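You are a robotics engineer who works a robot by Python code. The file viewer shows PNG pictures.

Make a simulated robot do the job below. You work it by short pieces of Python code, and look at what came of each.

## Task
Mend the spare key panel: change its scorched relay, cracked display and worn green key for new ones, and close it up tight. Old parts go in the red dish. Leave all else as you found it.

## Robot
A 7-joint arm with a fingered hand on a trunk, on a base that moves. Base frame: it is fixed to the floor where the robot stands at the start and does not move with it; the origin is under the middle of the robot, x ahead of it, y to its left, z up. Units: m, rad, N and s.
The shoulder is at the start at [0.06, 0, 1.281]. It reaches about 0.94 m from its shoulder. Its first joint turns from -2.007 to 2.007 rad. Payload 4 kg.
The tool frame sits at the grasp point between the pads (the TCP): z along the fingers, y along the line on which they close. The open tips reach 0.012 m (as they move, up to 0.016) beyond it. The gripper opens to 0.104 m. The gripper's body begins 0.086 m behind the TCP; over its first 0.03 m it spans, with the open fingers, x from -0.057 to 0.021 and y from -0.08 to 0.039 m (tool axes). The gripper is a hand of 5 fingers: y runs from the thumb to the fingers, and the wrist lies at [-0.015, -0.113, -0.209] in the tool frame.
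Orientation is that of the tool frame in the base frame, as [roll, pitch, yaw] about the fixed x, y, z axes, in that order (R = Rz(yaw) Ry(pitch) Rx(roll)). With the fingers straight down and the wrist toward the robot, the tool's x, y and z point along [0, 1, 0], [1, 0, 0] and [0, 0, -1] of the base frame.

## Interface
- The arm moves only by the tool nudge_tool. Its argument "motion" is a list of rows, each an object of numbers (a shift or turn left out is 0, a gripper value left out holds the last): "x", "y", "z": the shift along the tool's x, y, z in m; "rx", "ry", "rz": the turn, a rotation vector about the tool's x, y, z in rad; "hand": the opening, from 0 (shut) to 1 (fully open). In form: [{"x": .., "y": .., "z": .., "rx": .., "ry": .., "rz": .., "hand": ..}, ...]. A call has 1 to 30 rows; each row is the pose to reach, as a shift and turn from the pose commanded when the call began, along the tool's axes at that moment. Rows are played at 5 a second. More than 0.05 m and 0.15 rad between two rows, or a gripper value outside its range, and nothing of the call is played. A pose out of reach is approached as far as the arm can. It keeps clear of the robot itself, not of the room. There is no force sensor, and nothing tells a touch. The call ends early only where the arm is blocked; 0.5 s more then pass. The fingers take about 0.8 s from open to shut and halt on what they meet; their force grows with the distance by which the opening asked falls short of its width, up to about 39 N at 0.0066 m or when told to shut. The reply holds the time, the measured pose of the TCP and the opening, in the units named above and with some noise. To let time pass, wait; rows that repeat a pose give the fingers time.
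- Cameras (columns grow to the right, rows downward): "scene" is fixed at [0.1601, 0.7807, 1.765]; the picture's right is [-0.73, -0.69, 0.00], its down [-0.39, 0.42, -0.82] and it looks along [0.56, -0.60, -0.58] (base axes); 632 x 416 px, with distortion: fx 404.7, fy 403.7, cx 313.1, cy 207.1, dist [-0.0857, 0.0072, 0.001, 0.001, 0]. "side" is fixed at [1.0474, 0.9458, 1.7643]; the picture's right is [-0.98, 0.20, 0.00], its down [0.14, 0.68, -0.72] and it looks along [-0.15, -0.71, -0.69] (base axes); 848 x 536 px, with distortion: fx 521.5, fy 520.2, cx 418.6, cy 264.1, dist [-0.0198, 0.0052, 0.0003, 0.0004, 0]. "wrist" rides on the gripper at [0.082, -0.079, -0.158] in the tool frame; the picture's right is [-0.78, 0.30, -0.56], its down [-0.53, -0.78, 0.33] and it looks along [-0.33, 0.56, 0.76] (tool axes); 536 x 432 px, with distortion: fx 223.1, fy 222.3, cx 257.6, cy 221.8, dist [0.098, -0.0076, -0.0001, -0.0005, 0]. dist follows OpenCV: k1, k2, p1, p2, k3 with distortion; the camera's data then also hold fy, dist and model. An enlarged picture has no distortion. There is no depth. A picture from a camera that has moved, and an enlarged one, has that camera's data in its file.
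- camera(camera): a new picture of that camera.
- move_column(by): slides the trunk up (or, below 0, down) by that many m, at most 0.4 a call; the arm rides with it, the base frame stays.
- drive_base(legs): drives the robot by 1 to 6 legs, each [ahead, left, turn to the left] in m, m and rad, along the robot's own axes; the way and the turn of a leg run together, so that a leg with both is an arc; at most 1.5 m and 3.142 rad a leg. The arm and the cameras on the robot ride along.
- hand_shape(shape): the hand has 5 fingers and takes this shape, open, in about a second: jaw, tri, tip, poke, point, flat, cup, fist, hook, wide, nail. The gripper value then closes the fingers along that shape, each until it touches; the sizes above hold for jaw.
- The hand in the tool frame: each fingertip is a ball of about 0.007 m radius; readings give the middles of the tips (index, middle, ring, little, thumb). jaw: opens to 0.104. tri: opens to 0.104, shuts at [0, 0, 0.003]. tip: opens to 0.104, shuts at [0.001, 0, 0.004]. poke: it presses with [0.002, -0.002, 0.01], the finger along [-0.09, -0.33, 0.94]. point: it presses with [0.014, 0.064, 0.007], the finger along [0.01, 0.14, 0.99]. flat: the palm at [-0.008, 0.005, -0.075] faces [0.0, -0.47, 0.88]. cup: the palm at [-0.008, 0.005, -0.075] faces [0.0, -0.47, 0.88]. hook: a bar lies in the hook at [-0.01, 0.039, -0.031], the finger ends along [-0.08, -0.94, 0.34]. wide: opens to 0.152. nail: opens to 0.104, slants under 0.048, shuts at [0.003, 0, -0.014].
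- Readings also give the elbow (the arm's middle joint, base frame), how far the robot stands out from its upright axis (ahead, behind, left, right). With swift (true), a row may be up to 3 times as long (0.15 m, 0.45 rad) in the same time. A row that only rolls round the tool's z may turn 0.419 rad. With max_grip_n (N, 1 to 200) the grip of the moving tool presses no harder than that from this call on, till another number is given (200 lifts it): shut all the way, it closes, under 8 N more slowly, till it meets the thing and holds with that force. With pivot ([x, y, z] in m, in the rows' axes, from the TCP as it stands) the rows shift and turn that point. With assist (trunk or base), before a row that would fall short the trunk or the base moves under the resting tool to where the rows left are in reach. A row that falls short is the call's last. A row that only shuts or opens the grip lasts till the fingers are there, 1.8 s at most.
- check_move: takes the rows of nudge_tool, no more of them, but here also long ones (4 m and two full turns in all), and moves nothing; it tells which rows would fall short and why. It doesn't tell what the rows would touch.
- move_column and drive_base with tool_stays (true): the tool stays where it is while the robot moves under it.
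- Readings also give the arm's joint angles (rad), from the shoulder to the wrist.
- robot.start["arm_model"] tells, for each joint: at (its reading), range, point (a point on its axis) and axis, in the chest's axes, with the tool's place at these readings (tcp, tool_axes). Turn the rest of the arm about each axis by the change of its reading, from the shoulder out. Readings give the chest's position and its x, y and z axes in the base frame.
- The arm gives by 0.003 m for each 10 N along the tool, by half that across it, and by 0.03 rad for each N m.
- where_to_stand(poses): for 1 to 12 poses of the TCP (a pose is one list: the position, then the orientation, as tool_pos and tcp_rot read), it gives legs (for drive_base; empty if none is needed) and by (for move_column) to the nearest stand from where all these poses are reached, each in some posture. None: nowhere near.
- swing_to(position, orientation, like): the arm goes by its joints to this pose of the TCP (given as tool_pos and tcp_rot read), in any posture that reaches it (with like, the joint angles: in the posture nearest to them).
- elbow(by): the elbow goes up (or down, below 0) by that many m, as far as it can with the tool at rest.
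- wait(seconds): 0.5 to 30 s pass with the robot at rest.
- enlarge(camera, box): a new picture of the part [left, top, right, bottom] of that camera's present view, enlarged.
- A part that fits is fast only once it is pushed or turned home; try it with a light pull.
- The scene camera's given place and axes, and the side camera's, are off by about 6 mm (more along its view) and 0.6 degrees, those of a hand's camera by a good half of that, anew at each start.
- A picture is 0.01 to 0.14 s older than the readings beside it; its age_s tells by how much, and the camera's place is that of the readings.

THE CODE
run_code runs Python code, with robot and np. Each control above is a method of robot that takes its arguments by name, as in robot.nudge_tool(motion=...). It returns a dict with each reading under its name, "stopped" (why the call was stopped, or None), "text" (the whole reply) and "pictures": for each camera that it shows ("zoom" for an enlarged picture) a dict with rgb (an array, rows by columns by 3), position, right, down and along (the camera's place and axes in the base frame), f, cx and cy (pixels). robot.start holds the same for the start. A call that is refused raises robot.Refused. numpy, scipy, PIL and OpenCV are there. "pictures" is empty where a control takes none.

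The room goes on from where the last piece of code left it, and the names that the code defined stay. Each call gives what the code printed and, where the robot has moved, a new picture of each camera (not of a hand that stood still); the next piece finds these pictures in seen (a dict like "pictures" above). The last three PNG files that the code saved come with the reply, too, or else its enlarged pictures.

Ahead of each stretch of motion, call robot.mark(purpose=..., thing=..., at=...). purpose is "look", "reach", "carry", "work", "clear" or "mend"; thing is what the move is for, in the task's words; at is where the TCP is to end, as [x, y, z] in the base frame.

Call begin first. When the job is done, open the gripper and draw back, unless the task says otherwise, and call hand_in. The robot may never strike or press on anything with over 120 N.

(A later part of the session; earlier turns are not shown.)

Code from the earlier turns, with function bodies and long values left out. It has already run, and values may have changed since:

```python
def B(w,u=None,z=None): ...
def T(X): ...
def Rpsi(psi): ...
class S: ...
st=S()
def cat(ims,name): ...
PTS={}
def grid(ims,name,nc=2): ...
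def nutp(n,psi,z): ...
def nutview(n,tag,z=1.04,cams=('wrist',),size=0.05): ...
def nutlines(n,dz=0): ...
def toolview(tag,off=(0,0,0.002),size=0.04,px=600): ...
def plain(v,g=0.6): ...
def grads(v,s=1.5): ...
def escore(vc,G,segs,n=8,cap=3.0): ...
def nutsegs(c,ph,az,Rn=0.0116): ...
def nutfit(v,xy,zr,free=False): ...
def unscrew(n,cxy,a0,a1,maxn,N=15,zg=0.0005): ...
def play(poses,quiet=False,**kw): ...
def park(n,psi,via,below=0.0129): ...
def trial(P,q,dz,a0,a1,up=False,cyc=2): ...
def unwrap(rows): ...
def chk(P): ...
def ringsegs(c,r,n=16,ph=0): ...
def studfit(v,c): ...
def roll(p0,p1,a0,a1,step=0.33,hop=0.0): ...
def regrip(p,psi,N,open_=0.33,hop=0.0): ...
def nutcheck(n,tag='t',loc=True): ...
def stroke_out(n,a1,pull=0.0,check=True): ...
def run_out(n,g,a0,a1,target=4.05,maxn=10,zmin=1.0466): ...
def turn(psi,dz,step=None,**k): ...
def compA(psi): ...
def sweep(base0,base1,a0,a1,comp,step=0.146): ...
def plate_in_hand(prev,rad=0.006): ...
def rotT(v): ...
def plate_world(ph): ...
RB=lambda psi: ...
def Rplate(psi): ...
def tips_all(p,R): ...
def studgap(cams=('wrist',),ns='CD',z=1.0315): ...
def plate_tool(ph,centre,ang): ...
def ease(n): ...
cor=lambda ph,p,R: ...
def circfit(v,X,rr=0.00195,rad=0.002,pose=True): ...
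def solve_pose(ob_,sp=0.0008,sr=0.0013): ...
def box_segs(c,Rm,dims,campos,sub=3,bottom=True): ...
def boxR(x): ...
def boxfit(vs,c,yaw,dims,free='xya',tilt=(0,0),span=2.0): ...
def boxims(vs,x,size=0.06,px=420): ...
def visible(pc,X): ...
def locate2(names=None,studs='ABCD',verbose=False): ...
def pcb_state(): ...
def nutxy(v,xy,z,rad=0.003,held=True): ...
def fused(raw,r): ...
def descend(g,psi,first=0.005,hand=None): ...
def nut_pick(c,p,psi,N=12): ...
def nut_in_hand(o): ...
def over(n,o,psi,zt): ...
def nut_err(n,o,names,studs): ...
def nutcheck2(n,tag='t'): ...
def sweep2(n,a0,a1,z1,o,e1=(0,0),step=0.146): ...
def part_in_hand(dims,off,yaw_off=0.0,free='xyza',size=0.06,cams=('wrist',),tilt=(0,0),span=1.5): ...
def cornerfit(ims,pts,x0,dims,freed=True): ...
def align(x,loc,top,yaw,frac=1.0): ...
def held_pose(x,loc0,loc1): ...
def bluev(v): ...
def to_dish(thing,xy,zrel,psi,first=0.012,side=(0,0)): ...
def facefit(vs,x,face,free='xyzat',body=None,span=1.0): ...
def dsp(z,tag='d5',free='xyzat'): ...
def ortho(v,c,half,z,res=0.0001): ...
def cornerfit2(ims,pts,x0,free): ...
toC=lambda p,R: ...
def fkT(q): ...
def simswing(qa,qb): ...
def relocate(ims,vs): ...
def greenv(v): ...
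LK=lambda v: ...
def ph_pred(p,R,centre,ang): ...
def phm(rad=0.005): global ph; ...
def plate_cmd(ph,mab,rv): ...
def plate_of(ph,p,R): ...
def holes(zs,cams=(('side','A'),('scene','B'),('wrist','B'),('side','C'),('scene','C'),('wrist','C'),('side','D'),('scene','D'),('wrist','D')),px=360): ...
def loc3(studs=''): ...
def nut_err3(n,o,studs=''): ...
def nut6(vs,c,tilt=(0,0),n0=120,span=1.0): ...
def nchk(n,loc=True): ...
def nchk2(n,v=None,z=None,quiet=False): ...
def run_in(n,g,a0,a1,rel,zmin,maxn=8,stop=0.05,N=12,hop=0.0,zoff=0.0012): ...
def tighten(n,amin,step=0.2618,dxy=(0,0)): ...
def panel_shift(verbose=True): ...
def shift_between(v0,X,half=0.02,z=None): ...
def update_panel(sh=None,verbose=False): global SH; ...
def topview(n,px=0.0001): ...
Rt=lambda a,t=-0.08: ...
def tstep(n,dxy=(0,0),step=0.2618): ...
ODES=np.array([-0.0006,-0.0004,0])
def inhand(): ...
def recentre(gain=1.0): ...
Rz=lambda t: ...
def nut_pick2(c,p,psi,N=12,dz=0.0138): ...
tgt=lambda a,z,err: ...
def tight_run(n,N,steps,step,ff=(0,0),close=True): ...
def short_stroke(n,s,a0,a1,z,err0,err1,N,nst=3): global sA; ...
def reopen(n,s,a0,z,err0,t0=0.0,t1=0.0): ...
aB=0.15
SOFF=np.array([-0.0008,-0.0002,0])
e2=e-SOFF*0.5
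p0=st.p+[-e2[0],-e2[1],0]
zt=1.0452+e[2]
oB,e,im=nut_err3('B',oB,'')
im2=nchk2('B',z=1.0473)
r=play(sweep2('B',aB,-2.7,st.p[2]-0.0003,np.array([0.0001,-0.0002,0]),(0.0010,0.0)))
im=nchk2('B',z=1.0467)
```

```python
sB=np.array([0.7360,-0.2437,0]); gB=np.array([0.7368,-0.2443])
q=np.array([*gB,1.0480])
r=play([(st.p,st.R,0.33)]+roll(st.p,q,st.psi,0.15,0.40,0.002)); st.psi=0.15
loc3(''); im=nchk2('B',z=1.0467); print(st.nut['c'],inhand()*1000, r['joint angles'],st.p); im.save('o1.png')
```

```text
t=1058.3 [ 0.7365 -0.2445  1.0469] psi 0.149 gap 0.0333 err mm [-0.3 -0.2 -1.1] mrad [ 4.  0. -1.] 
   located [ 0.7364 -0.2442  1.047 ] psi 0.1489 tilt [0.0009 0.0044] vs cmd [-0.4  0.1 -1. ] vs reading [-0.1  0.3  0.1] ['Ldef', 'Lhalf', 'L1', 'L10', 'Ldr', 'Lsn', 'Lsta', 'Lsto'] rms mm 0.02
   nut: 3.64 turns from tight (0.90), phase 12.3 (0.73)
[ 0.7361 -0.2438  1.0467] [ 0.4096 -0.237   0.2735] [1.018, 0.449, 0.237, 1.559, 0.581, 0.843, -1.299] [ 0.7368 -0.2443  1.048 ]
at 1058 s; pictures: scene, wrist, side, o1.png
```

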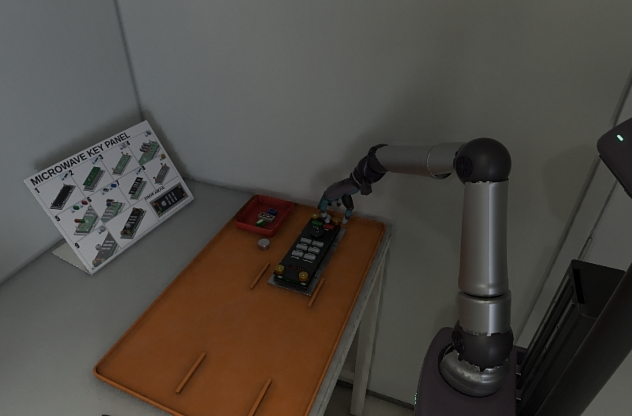

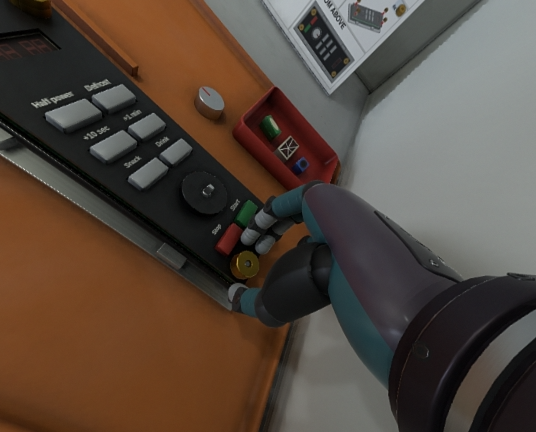

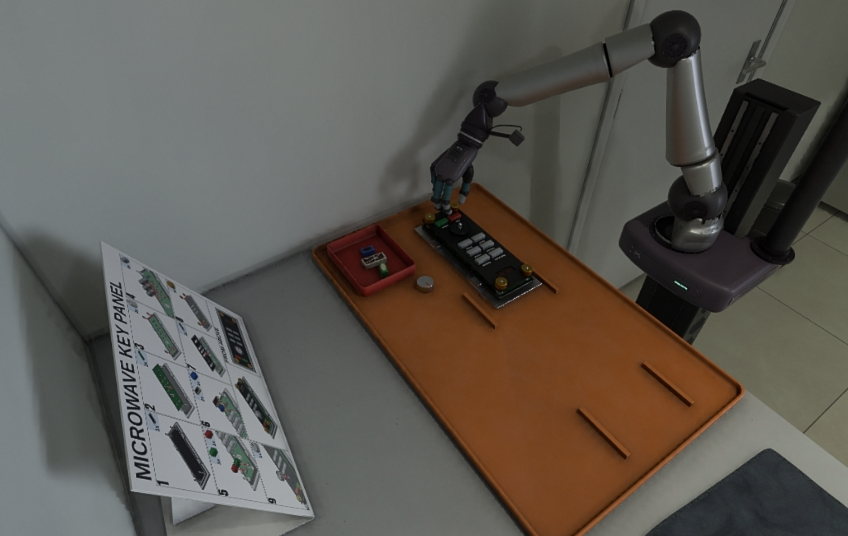

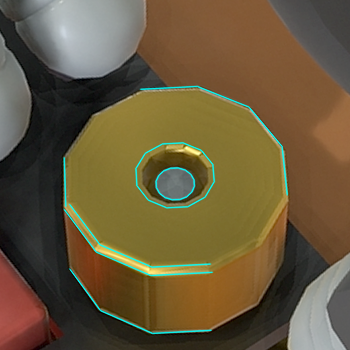

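```python
PH=[]
def run_in2(n,g,a0,a1,rel,zmin,maxn=8,N=12,hop=0.002,zoff=0.0014,first_open=False):
    ims=[]; da=(a0-a1)/(2*np.pi)
    for i in range(maxn):
        top=1.0431+0.001*rel
        if i==0 and first_open: play([(st.p,st.R,0.0)],max_grip_n=N,quiet=True)
        else: regrip([g[0],g[1],max(zmin,top+zoff)],a0,N,hop=hop)
        r=turn(a1,-0.0005*da,quiet=True); ims.append(nchk2(n,z=top-0.001*da)); new=st.nut['rel']; PH.append(np.degrees(st.nut['ph']))
        print('   t=%.0f'%r['clock'],'expected %.2f'%(rel-da),'in hand',(inhand()*1000).round(1),'tips',(np.array(r['fingertips'])[[0,1,4]]*1000).round(1).tolist(),r['stopped'] or '')
        ok=abs(new-(rel-da))<0.3; rel=0.5*(new+rel-da) if ok else new
        if not ok or r['stopped'] or r['finger_gap']<0.011: break
    grid(ims,'o1.png',min(4,len(ims))); return rel
relB=run_in2('B',gB,0.15,-2.7,3.61,1.0470,maxn=4,first_open=True)
print(relB,st.p); panel_shift(False)
```

```text
nut: 3.13 turns from tight (0.90), phase 8.1 (0.72)
   t=1064 expected 3.16 in hand [ 2.5 -0.   0.9] tips [[7.7, 15.1, 3.7], [-9.0, 12.0, 3.4], [-0.7, -15.3, 3.1]] 
   nut: 2.68 turns from tight (0.94), phase 22.8 (0.70)
   t=1072 expected 2.69 in hand [ 1.7 -0.7  0.7] tips [[9.0, 14.7, 4.9], [-9.7, 13.4, 3.0], [0.7, -15.6, 3.4]] 
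   nut: 2.30 turns from tight (0.93), phase 15.5 (0.72)
   t=1081 expected 2.23 in hand [ 1.2 -0.5  1.9] tips [[8.7, 14.6, 3.0], [-7.9, 12.6, 3.1], [-0.9, -16.7, 1.8]] 
   nut: 1.84 turns from tight (0.80), phase 6.0 (0.73)
   t=1090 expected 1.81 in hand [ 3.9 -0.   2.3] tips [[7.5, 15.9, 4.2], [-9.6, 10.3, 3.5], [-2.3, -13.6, 1.6]] 
1.825471406476392 [ 0.7368 -0.2443  1.0468]
   plate shift mm [0.35 2.92] turn mrad -4.8 n 16
at 1090 s; pictures: scene, wrist, side, o1.png
```

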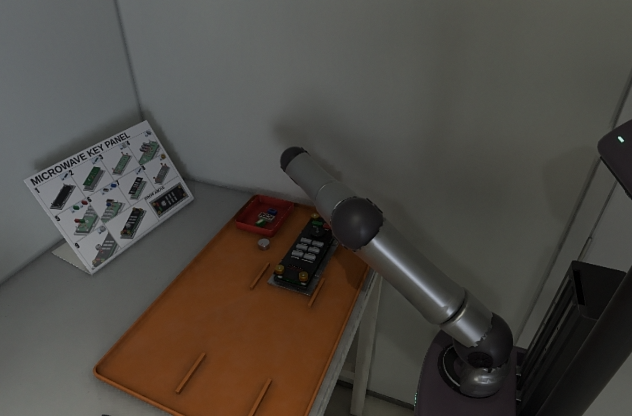

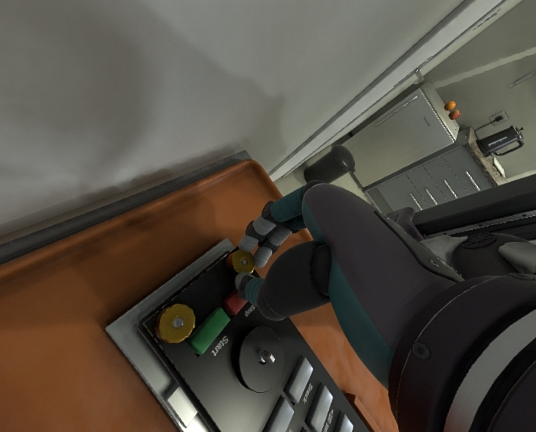

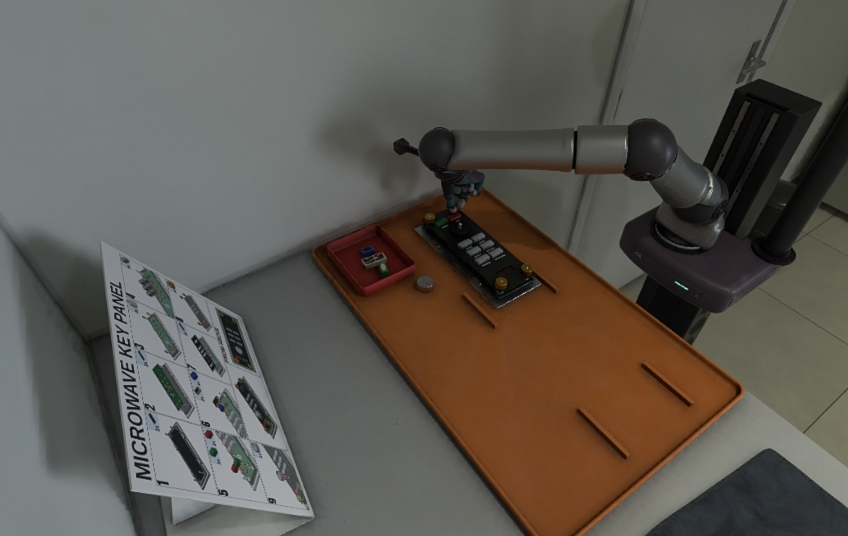

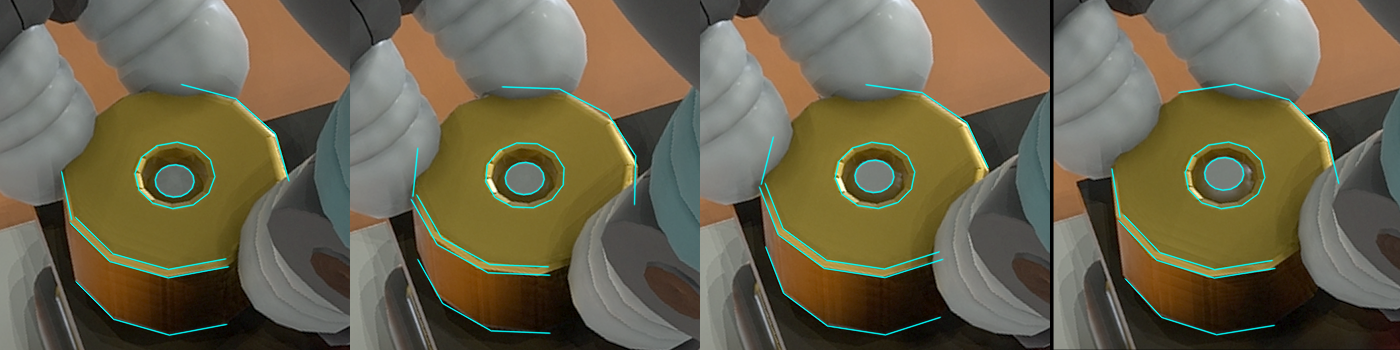

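```python
def run_in3(n,g,g1,a0,a1,rel,z,maxn=8,N=12,hop=0.002):
    ims=[]; da=(a0-a1)/(2*np.pi); m=int(np.ceil((a0-a1)/0.147))
    for i in range(maxn):
        top=1.0431+0.001*rel
        regrip([g[0],g[1],z],a0,N,hop=hop)
        r=play([(np.array([*(g+(g1-g)*np.clip((s-0.3)/0.7,0,1)),z]),Rpsi(a0+(a1-a0)*s),None) for s in np.arange(1,m+1)/m],quiet=True); st.psi=a1
        ims.append(nchk2(n,z=top-0.001*da)); new=st.nut['rel']; PH.append(np.degrees(st.nut['ph']))
        print('   t=%.0f'%r['clock'],'expected %.2f'%(rel-da),'in hand',(inhand()*1000).round(1),'tips',(np.array(r['fingertips'])[[0,1,4]]*1000).round(1).tolist(),r['stopped'] or '')
        ok=abs(new-(rel-da))<0.3; rel=0.5*(new+rel-da) if ok else new
        if not ok or r['stopped'] or r['finger_gap']<0.011: break
    grid(ims,'o1.png',min(4,len(ims))); return rel
gB=np.array([0.7367,-0.2439]); gB1=np.array([0.7378,-0.2463])
relB=run_in3('B',gB,gB1,0.15,-2.7,relB,1.0466,maxn=3)
print(relB,st.p); panel_shift(False)
```

```text
nut: 1.42 turns from tight (0.63), phase 5.5 (0.71)
   t=1099 expected 1.37 in hand [ 3.6 -1.1  1.2] tips [[7.9, 15.6, 4.0], [-8.8, 10.3, 2.8], [-5.1, -13.4, 1.7]] 
   nut: 1.03 turns from tight (0.70), phase 29.8 (0.71)
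   t=1109 expected 0.94 in hand [ 2.5 -1.2  2. ] tips [[8.3, 14.6, 5.1], [-8.7, 11.6, 2.8], [-1.4, -14.4, 1.6]] 
   nut: 0.52 turns from tight (0.44), phase 18.3 (0.56)
   t=1118 expected 0.53 in hand [-0.4 -2.1  6.8] tips [[8.5, 9.0, 2.3], [-8.4, 11.5, 3.7], [-4.4, -9.8, 0.8]] 
0.5276477928217931 [ 0.7378 -0.2463  1.0466]
   plate shift mm [0.46 2.82] turn mrad -4.4 n 16
at 1118 s; pictures: scene, wrist, side, o1.png
```

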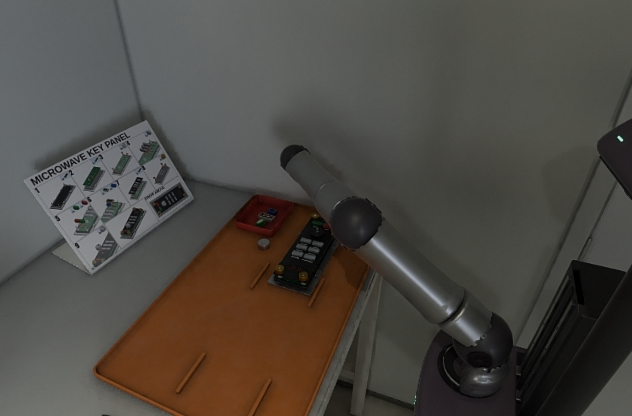

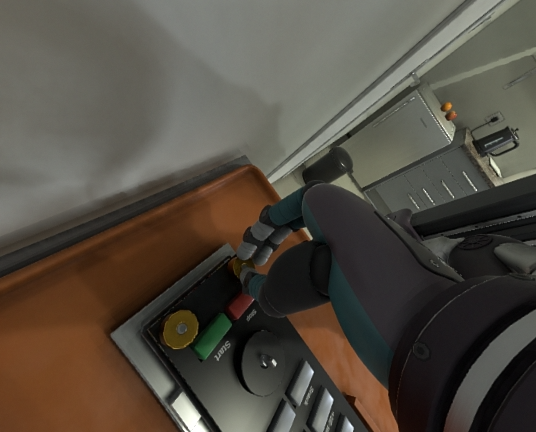

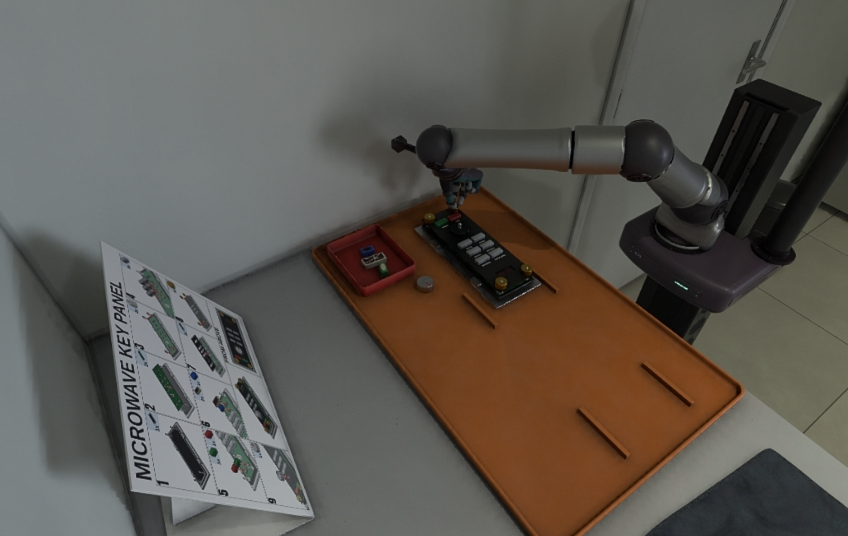

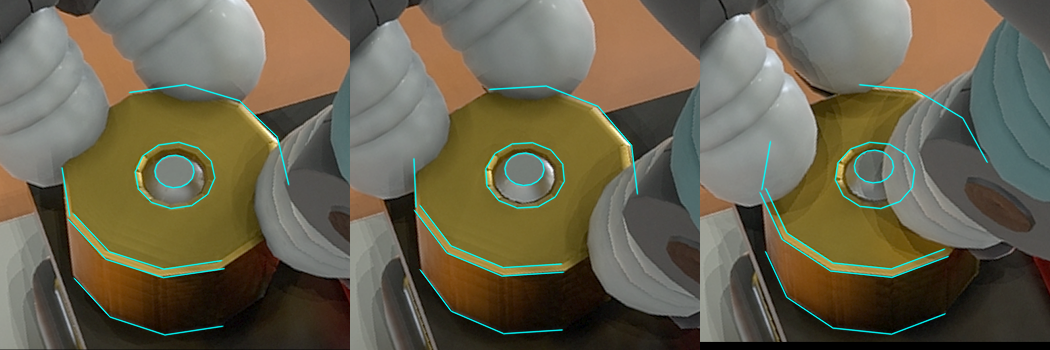

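```python
mv=update_panel(); sB=np.array([*(PTS['sB'][:2]+[-0.0004,-0.0002]),0])
q=np.array([*(sB-T(Rpsi(0.0)@ODES))[:2],1.0456])-[-0.0004,0.0001,0]
P=roll(st.p,np.array([q[0],q[1],1.0470]),st.psi,0.0,0.40,0.002)
r=play([(st.p,st.R,0.33)]+P+[(q,Rpsi(0.0),None)]); st.psi=0.0
loc3(''); im=nchk2('B',z=1.0436); print(st.nut['c'],inhand()*1000,st.p); cat([im,topview('B',0.00007)],'o1.png')
```

```text
plate shift mm [0.46 2.82] turn mrad -4.4 n 16
t=1122.0 [ 0.7377 -0.243   1.046 ] psi 0.002 gap 0.0336 err mm [0.6 0.4 0.4] mrad [-5.  2.  2.] 
   located [ 0.7368 -0.2431  1.0449] psi 0.0008 tilt [-0.002  -0.0052] vs cmd [-0.4  0.4 -0.7] vs reading [-0.9 -0.1 -1.1] ['Ldef', 'Lhalf', 'L1', 'L10', 'Ldr', 'Lsn', 'Lsta', 'Lsto'] rms mm 0.02
   nut: 0.58 turns from tight (0.70), phase 6.8 (0.71)
[ 0.7364 -0.2442  1.0437] [-1.06   -0.3906  1.263 ] [ 0.7372 -0.2435  1.0456]
at 1122 s; pictures: scene, wrist, side, o1.png
```

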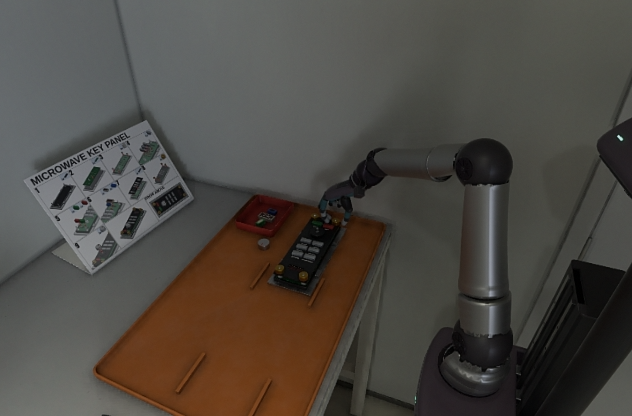

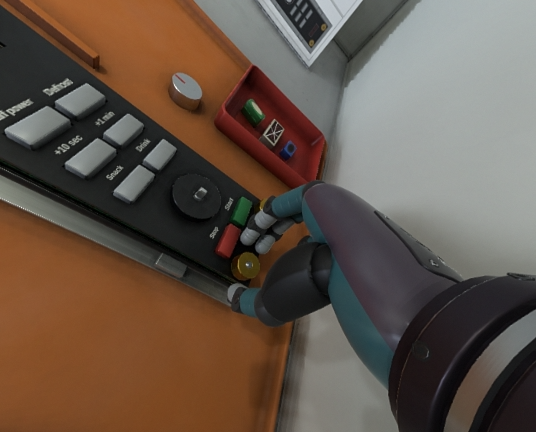

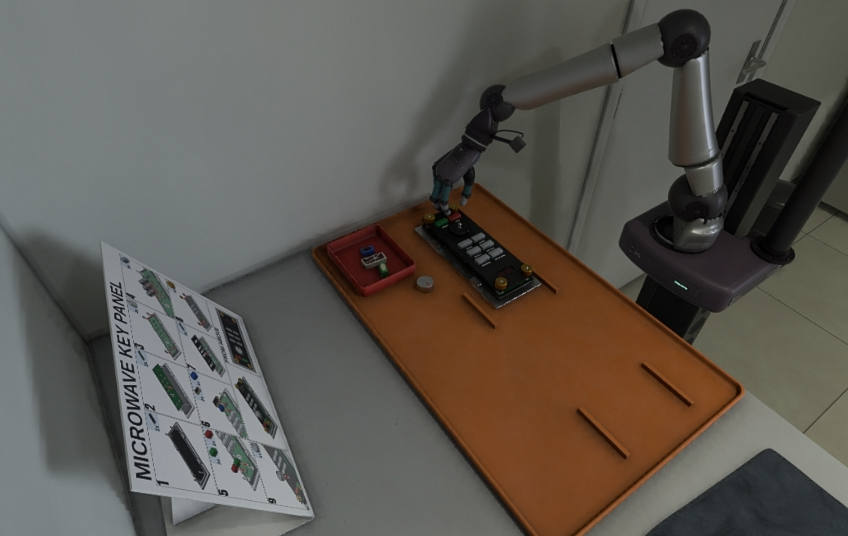

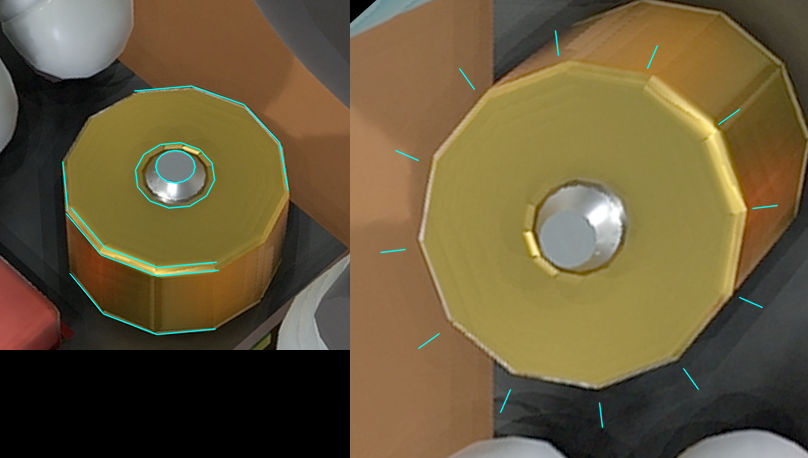

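```python
def arc(q0,q1,a0,a1):
    m=int(np.ceil(abs(a0-a1)/0.147)); return [(np.array(q0)+(np.array(q1)-q0)*s,Rpsi(a0+(a1-a0)*s),None) for s in np.arange(1,m+1)/m]
qB0=st.p.copy(); qB1=np.array([*(sB-T(Rpsi(-1.25)@ODES))[:2],1.0452])
r=play([(st.p,st.R,0.0)]+arc(qB0,qB1,0.0,-1.25),max_grip_n=12); st.psi=-1.25
im=nchk2('B',z=1.0435); print(inhand()*1000,(np.array(r['fingertips'])[[0,1,4]]*1000).round(1).tolist(),r['joint angles']); cat([im,topview('B',0.00007)],'o1.png')
```

```text
t=1125.5 [ 0.7367 -0.2432  1.0452] psi -1.247 gap 0.0141 err mm [-0.3  1.   0. ] mrad [ 1. -4.  3.] 
   nut: 0.58 turns from tight (0.72), phase 0.1 (0.48)
[-0.4069  0.1391  0.3694] [[9.0, 14.9, 3.8], [-8.9, 14.6, 4.0], [0.1, -15.4, 3.0]] [-0.047, 0.421, -0.726, 1.709, -0.202, 0.599, 0.827]
at 1125 s; pictures: scene, wrist, side, o1.png
```

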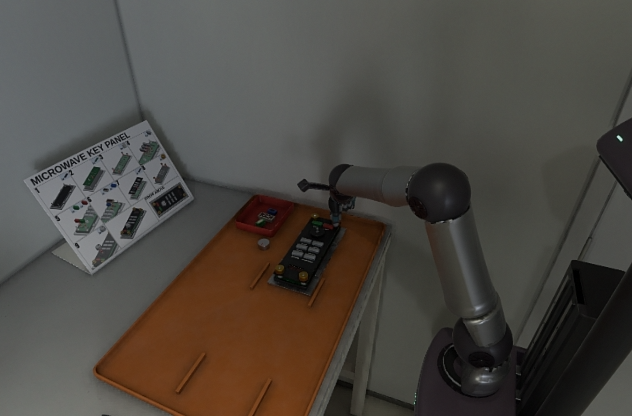

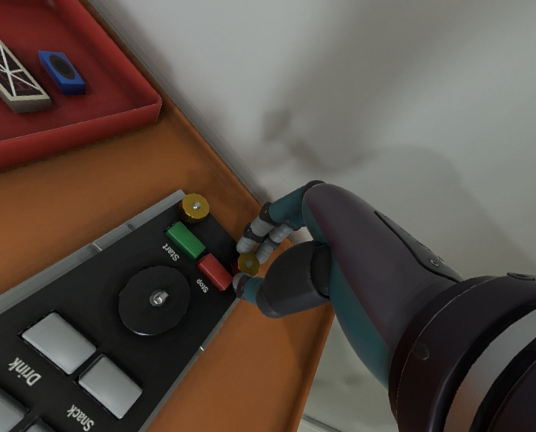

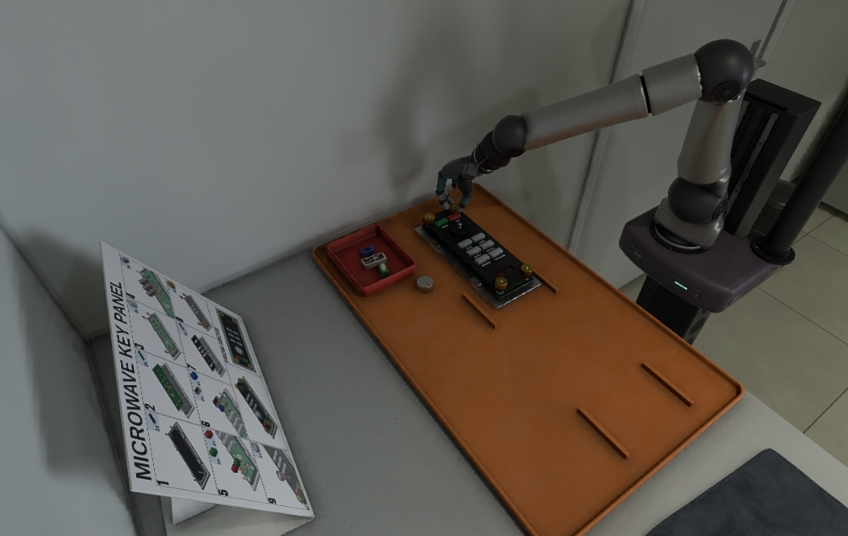

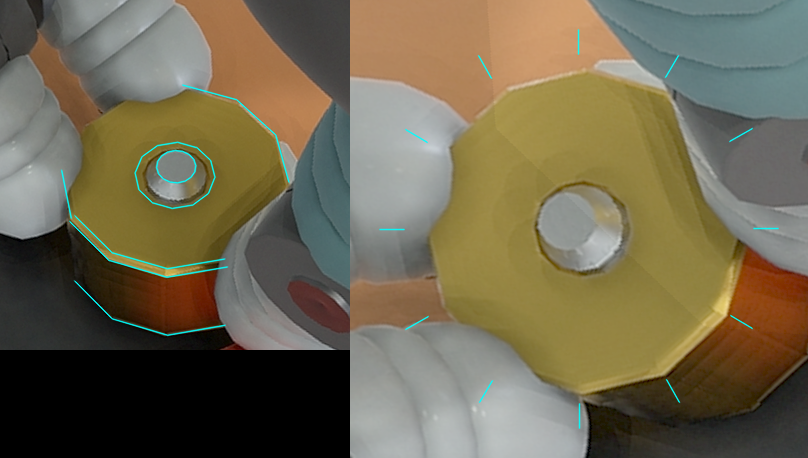

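```python
ims=[]
for k in range(2):
    r=play([(st.p,st.R,0.31)]+arc(st.p,qB0,-1.25,0.0)+[(qB0,Rpsi(0.0),0.0)],max_grip_n=12,quiet=True); st.psi=0.0
    nchk2('B',z=1.0433); print('   closed',(inhand()*1000).round(1))
    r=play(arc(qB0,qB1,0.0,-1.25),quiet=True); st.psi=-1.25
    ims.append(nchk2('B',z=1.0432)); print(r['clock'],inhand()*1000,(np.array(r['fingertips'])[[0,1,4]]*1000).round(1).tolist()); ims.append(topview('B'))
    if r['finger_gap']<0.011: break
cat(ims,'o1.png'); panel_shift(False)
```

```text
nut: 0.21 turns from tight (0.70), phase 26.1 (0.68)
   closed [-0.5 -0.2  1. ]
   nut: -0.00 turns from tight (0.69), phase 17.9 (0.49)
1132.8 [-0.6623 -0.3487  1.0864] [[8.6, 12.9, 4.2], [-9.2, 14.0, 4.4], [-0.8, -15.8, 2.7]]
   nut: 0.37 turns from tight (0.67), phase 14.9 (0.62)
   closed [-0.3 -1.8 -0.2]
   nut: 0.17 turns from tight (0.69), phase 8.2 (0.47)
1140.0 [-0.5272 -1.3529  1.0154] [[9.2, 13.5, 4.0], [-8.9, 12.7, 3.9], [0.4, -16.9, 2.5]]
   plate shift mm [0.55 2.82] turn mrad -6.1 n 16
at 1140 s; pictures: scene, wrist, side, o1.png
```

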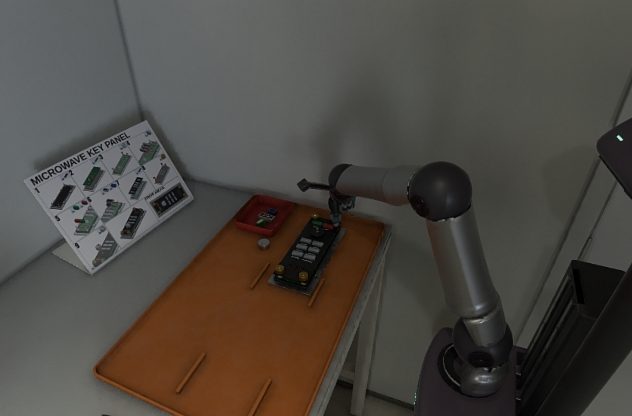

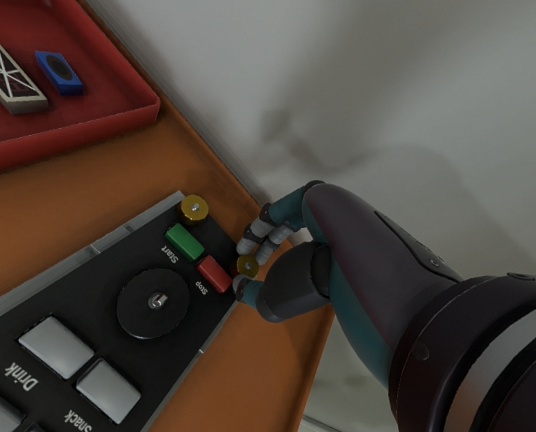

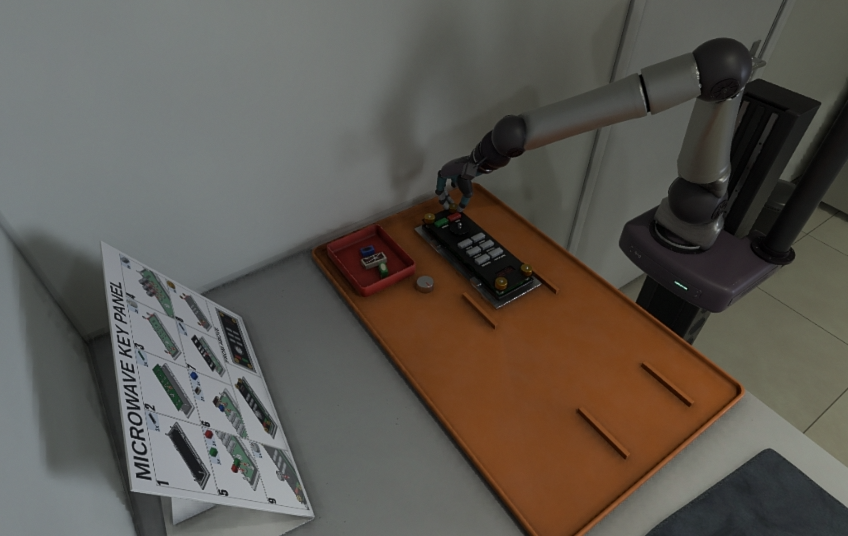

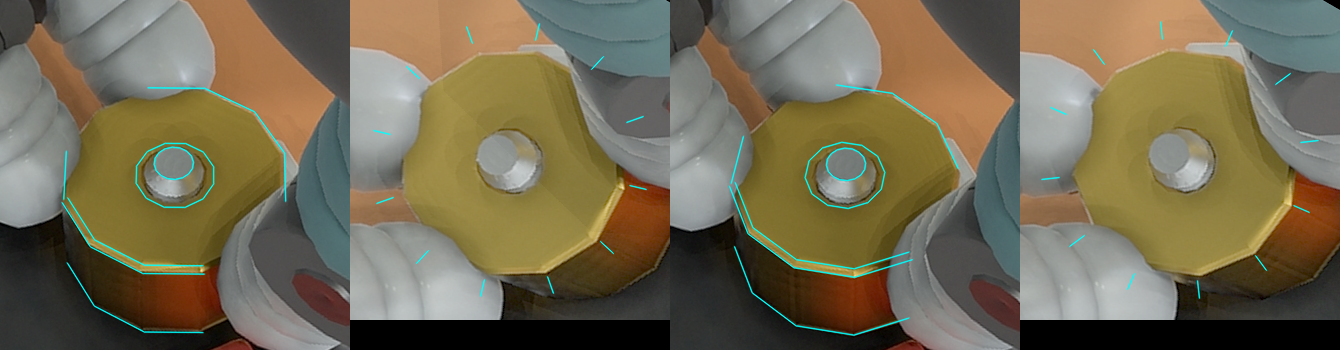

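```python
mv=update_panel(); 
q0=qB0+[-0.0004,0,-0.0005]
r=play([(st.p,st.R,0.31)]+arc(st.p,q0,-1.25,0.0)+[(q0,Rpsi(0.0),0.0)],max_grip_n=15,quiet=True); st.psi=0.0
nchk2('B',z=1.043); print('   closed',(inhand()*1000).round(1),r['finger_gap'],(np.array(r['fingertips'])[[0,1,4]]*1000).round(1).tolist())
D=tight_run('B',15,5,0.25,ff=(0.00005,-0.00015),close=False)
```

```text
plate shift mm [0.55 2.82] turn mrad -6.1 n 16
   nut: -0.00 turns from tight (0.66), phase 4.5 (0.65)
   closed [ 1.1 -0.8  0.8] 0.0149 [[8.9, 14.1, 4.5], [-8.7, 11.5, 3.9], [0.2, -16.6, 3.5]]
   nut: -0.10 turns from tight (0.62), phase 25.1 (0.64)
   psi -0.25 followed 9.4 deg in hand [ 0.4 -0.8  1.4] gap 0.0144 [[8.9, 14.1, 4.5], [-9.0, 12.8, 4.0], [-1.1, -16.5, 2.5]]
   nut: -0.11 turns from tight (0.62), phase 12.8 (0.63)
   psi -0.50 followed 12.4 deg in hand [ 0.6 -1.1  0.8] gap 0.0144 [[8.9, 14.1, 4.5], [-9.0, 12.8, 4.0], [-1.1, -16.5, 2.5]]
   nut: -0.19 turns from tight (0.61), phase 28.7 (0.61)
   psi -0.75 followed 14.0 deg in hand [ 0.  -0.5  1.2] gap 0.0147 [[8.9, 14.1, 4.5], [-9.4, 13.3, 3.9], [-2.0, -16.3, 2.0]]
   nut: -0.18 turns from tight (0.62), phase 21.0 (0.58)
   psi -1.00 followed 7.7 deg in hand [-0.1 -0.3  1.1] gap 0.0148 [[8.9, 14.1, 4.5], [-9.4, 13.3, 3.9], [-2.0, -15.3, 2.2]]
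   nut: 3.86 turns from tight (0.47), phase 25.9 (0.52)
   psi -1.25 followed -4.9 deg in hand [ 1.3 -1.  -2.2] gap 0.0149 [[8.9, 14.1, 4.5], [-9.7, 13.8, 3.8], [-0.7, -15.2, 2.2]]
   plate shift mm [0.75 2.6 ] turn mrad -5.8 n 16
at 1151 s; pictures: scene, wrist, side, o1.png
```

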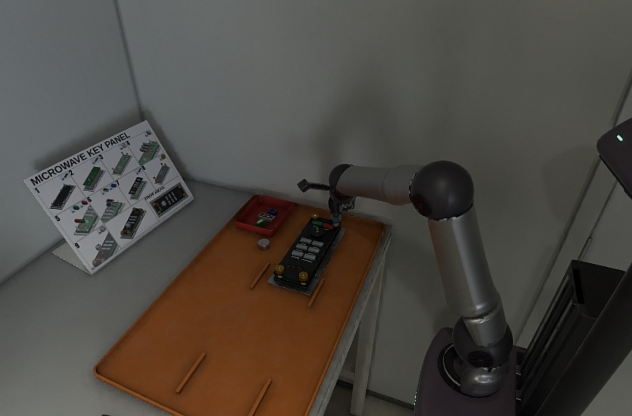

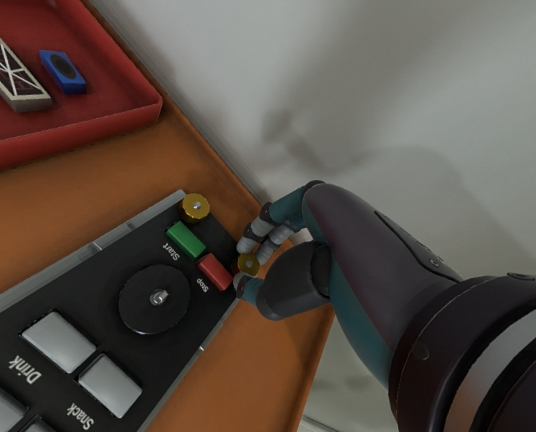

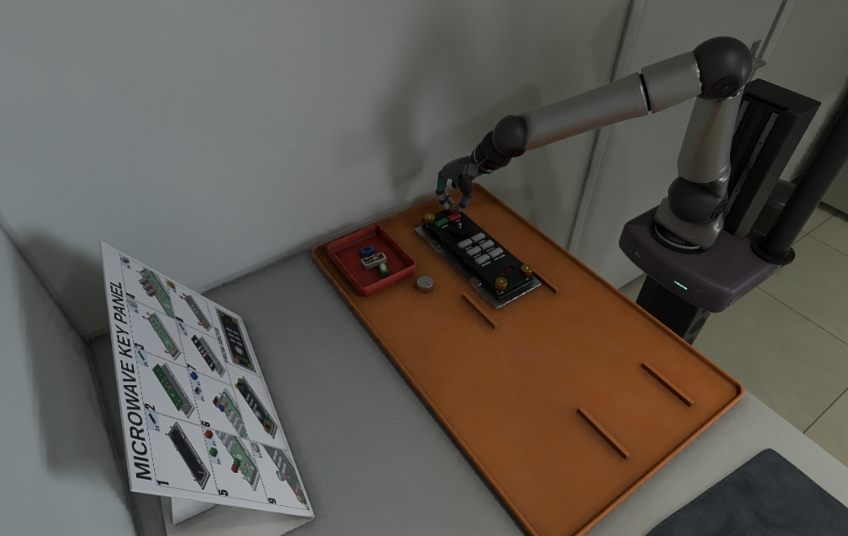

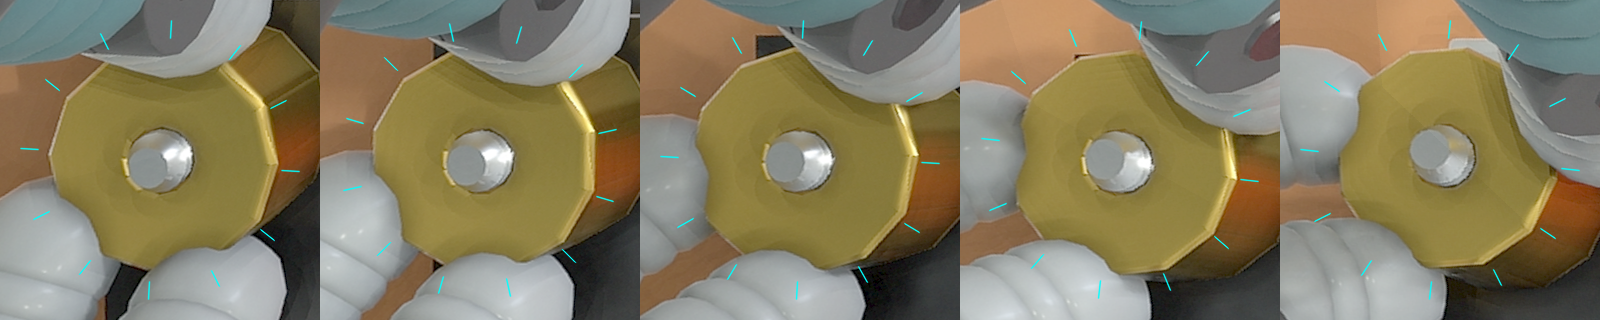

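```python
mv=update_panel(); sB=np.array([*(PTS['sB'][:2]+[-0.0006,-0.0002]),0])
ODES=np.array([-0.0008,-0.0006,0])
reopen('B',sB,-0.15,1.0436,(-0.0002,0.0),0.0,-0.04); loc3('')
```

```text
plate shift mm [0.75 2.6 ] turn mrad -5.8 n 16
t=1154.0 [ 0.7368 -0.2435  1.0433] psi -0.147 gap 0.0361 err mm [-0.4 -0.1 -0.3] mrad [0. 1. 3.] 
   nut: -0.04 turns from tight (0.66), phase 19.3 (0.70)
[ 0.7358 -0.2443  1.0431] [-0.996  -0.7798 -0.8706]
   located [ 0.7371 -0.243   1.0426] psi -0.1472 tilt [ 0.0394 -0.0047] vs cmd [-0.1  0.4 -1. ] vs reading [ 0.4  0.5 -0.7] ['Ldef', 'L1', 'L10', 'Ldr', 'Lsn', 'Lsta', 'Lsto'] rms mm 0.02
at 1154 s; pictures: scene, wrist, side, o1.png
```

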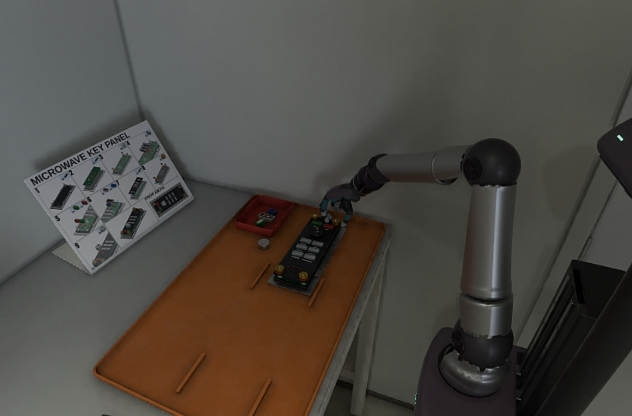

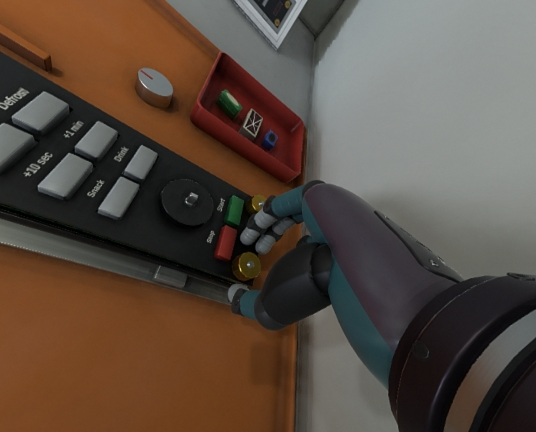

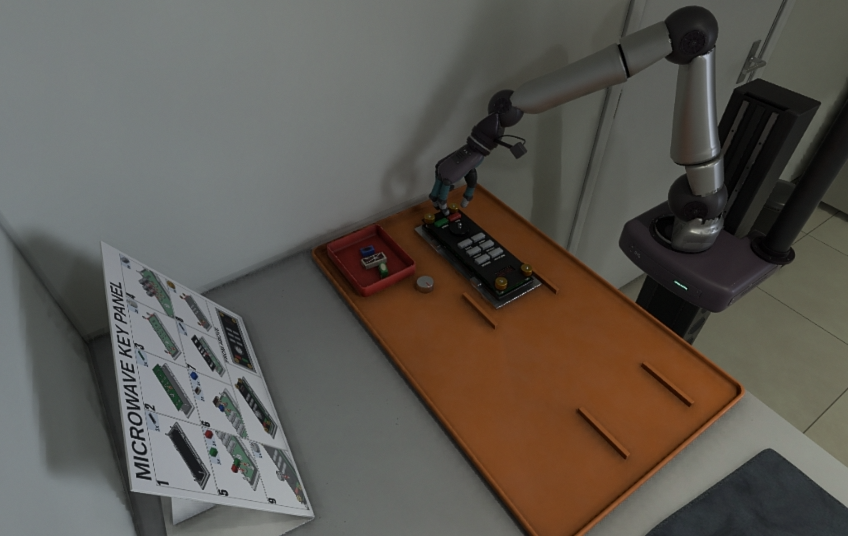

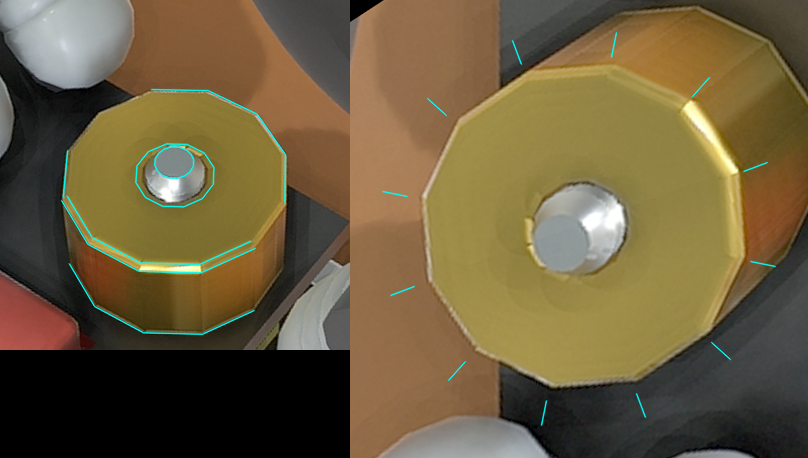

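```python
r=play([(st.p,st.R,0.0)],max_grip_n=24); nchk2('B',z=1.043); print('   closed',(inhand()*1000).round(1),r['finger_gap'],(np.array(r['fingertips'])[[0,1,4]]*1000).round(1).tolist())
ims=[topview('B',0.00007)]
d,im,r=tstep('B',(0,0),step=0.25); ims.append(topview('B',0.00007)); panel_shift(False)
cat(ims,'o1.png')
```

```text
t=1155.7 [ 0.7363 -0.2411  1.0443] psi -0.147 gap 0.0079 err mm [-0.9  2.4  0.7] mrad [2. 1. 3.] 
   nut: -0.20 turns from tight (0.63), phase 10.6 (0.49)
   closed [-4.3  0.5  0.1] 0.0079 [[8.9, 9.6, 4.0], [-8.7, 14.1, 5.0], [1.0, -13.3, 3.2]]
   nut: -0.35 turns from tight (0.14), phase 18.0 (0.39)
   psi -0.40 followed 22.6 deg in hand [5.5 1.8 0. ] gap 0.0048 [[8.9, 3.0, 2.1], [-8.6, 13.2, 3.6], [5.9, -8.0, 2.1]]
   plate shift mm [0.81 2.68] turn mrad -5.8 n 16
at 1157 s; pictures: scene, wrist, side, o1.png
```

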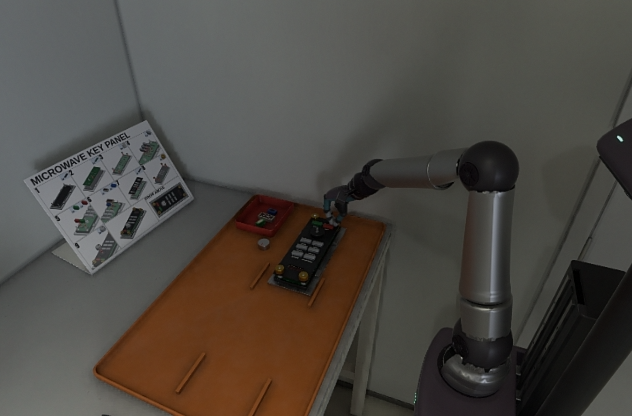

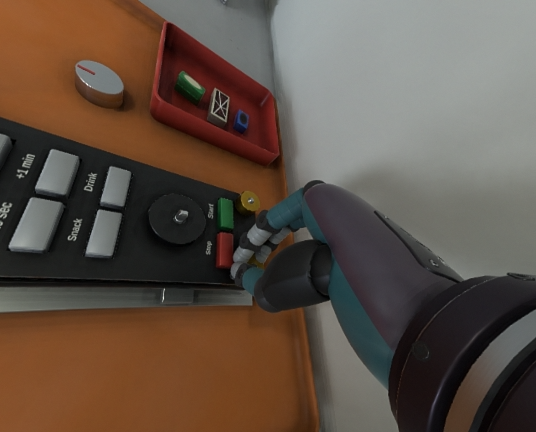

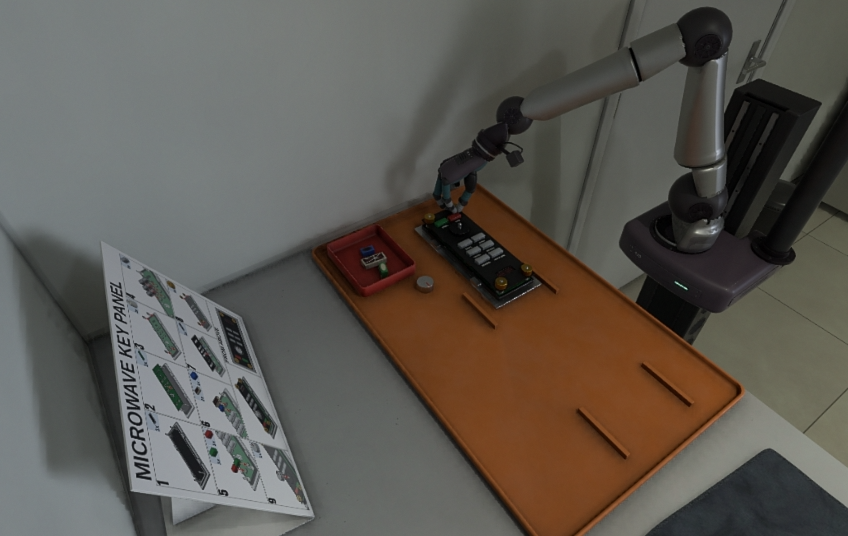

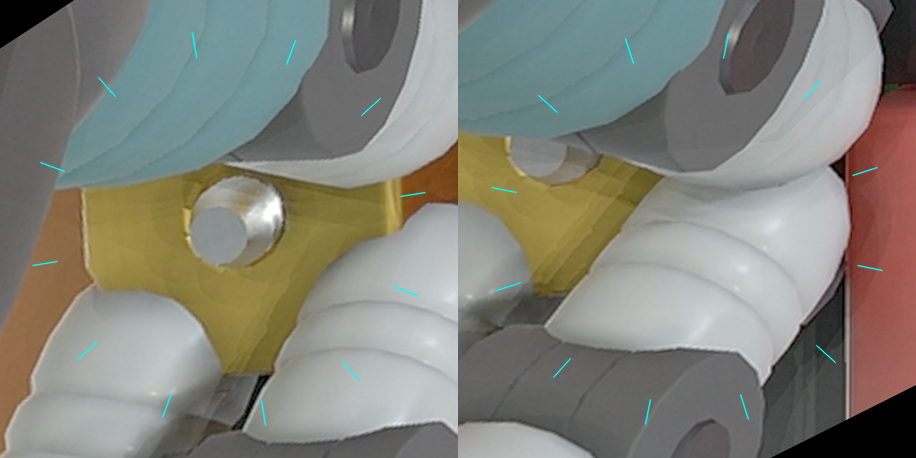

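```python
robot.mark(purpose='mend',thing='nut of the key panel',at=B(*sB[:2],1.044).tolist())
ODES=np.array([0.0004,-0.0006,0])
q=np.array([*(sB-T(Rpsi(-0.3)@ODES))[:2],1.0448])+[0,-0.0012,0]
r=play([(st.p+[0,-0.002,0.001],st.R,0.33),(st.p+[0,-0.002,0.001],st.R,0.33),(q,Rt(-0.3,-0.04),None)]); st.psi=-0.3
im=nchk2('B',z=1.0430); print(st.nut['c'],inhand()*1000); cat([im,topview('B',0.00007)],'o1.png'); loc3('')
```

```text
t=1158.3 [ 0.7375 -0.2461  1.0448] psi -0.302 gap 0.0363 err mm [ 0.8 -0.2  0. ] mrad [ 0.  1. -2.] 
   nut: -0.10 turns from tight (0.67), phase 21.9 (0.67)
[ 0.7355 -0.2432  1.043 ] [ 1.9258 -2.7307  0.5272]
   located [ 0.7379 -0.2465  1.0444] psi -0.3027 tilt [ 0.0368 -0.0106] vs cmd [ 1.2 -0.6 -0.4] vs reading [ 0.4 -0.4 -0.4] ['L1', 'Ldr', 'Lsn', 'Lsta', 'Lsto'] rms mm 0.01
at 1158 s; pictures: scene, wrist, side, o1.png
```

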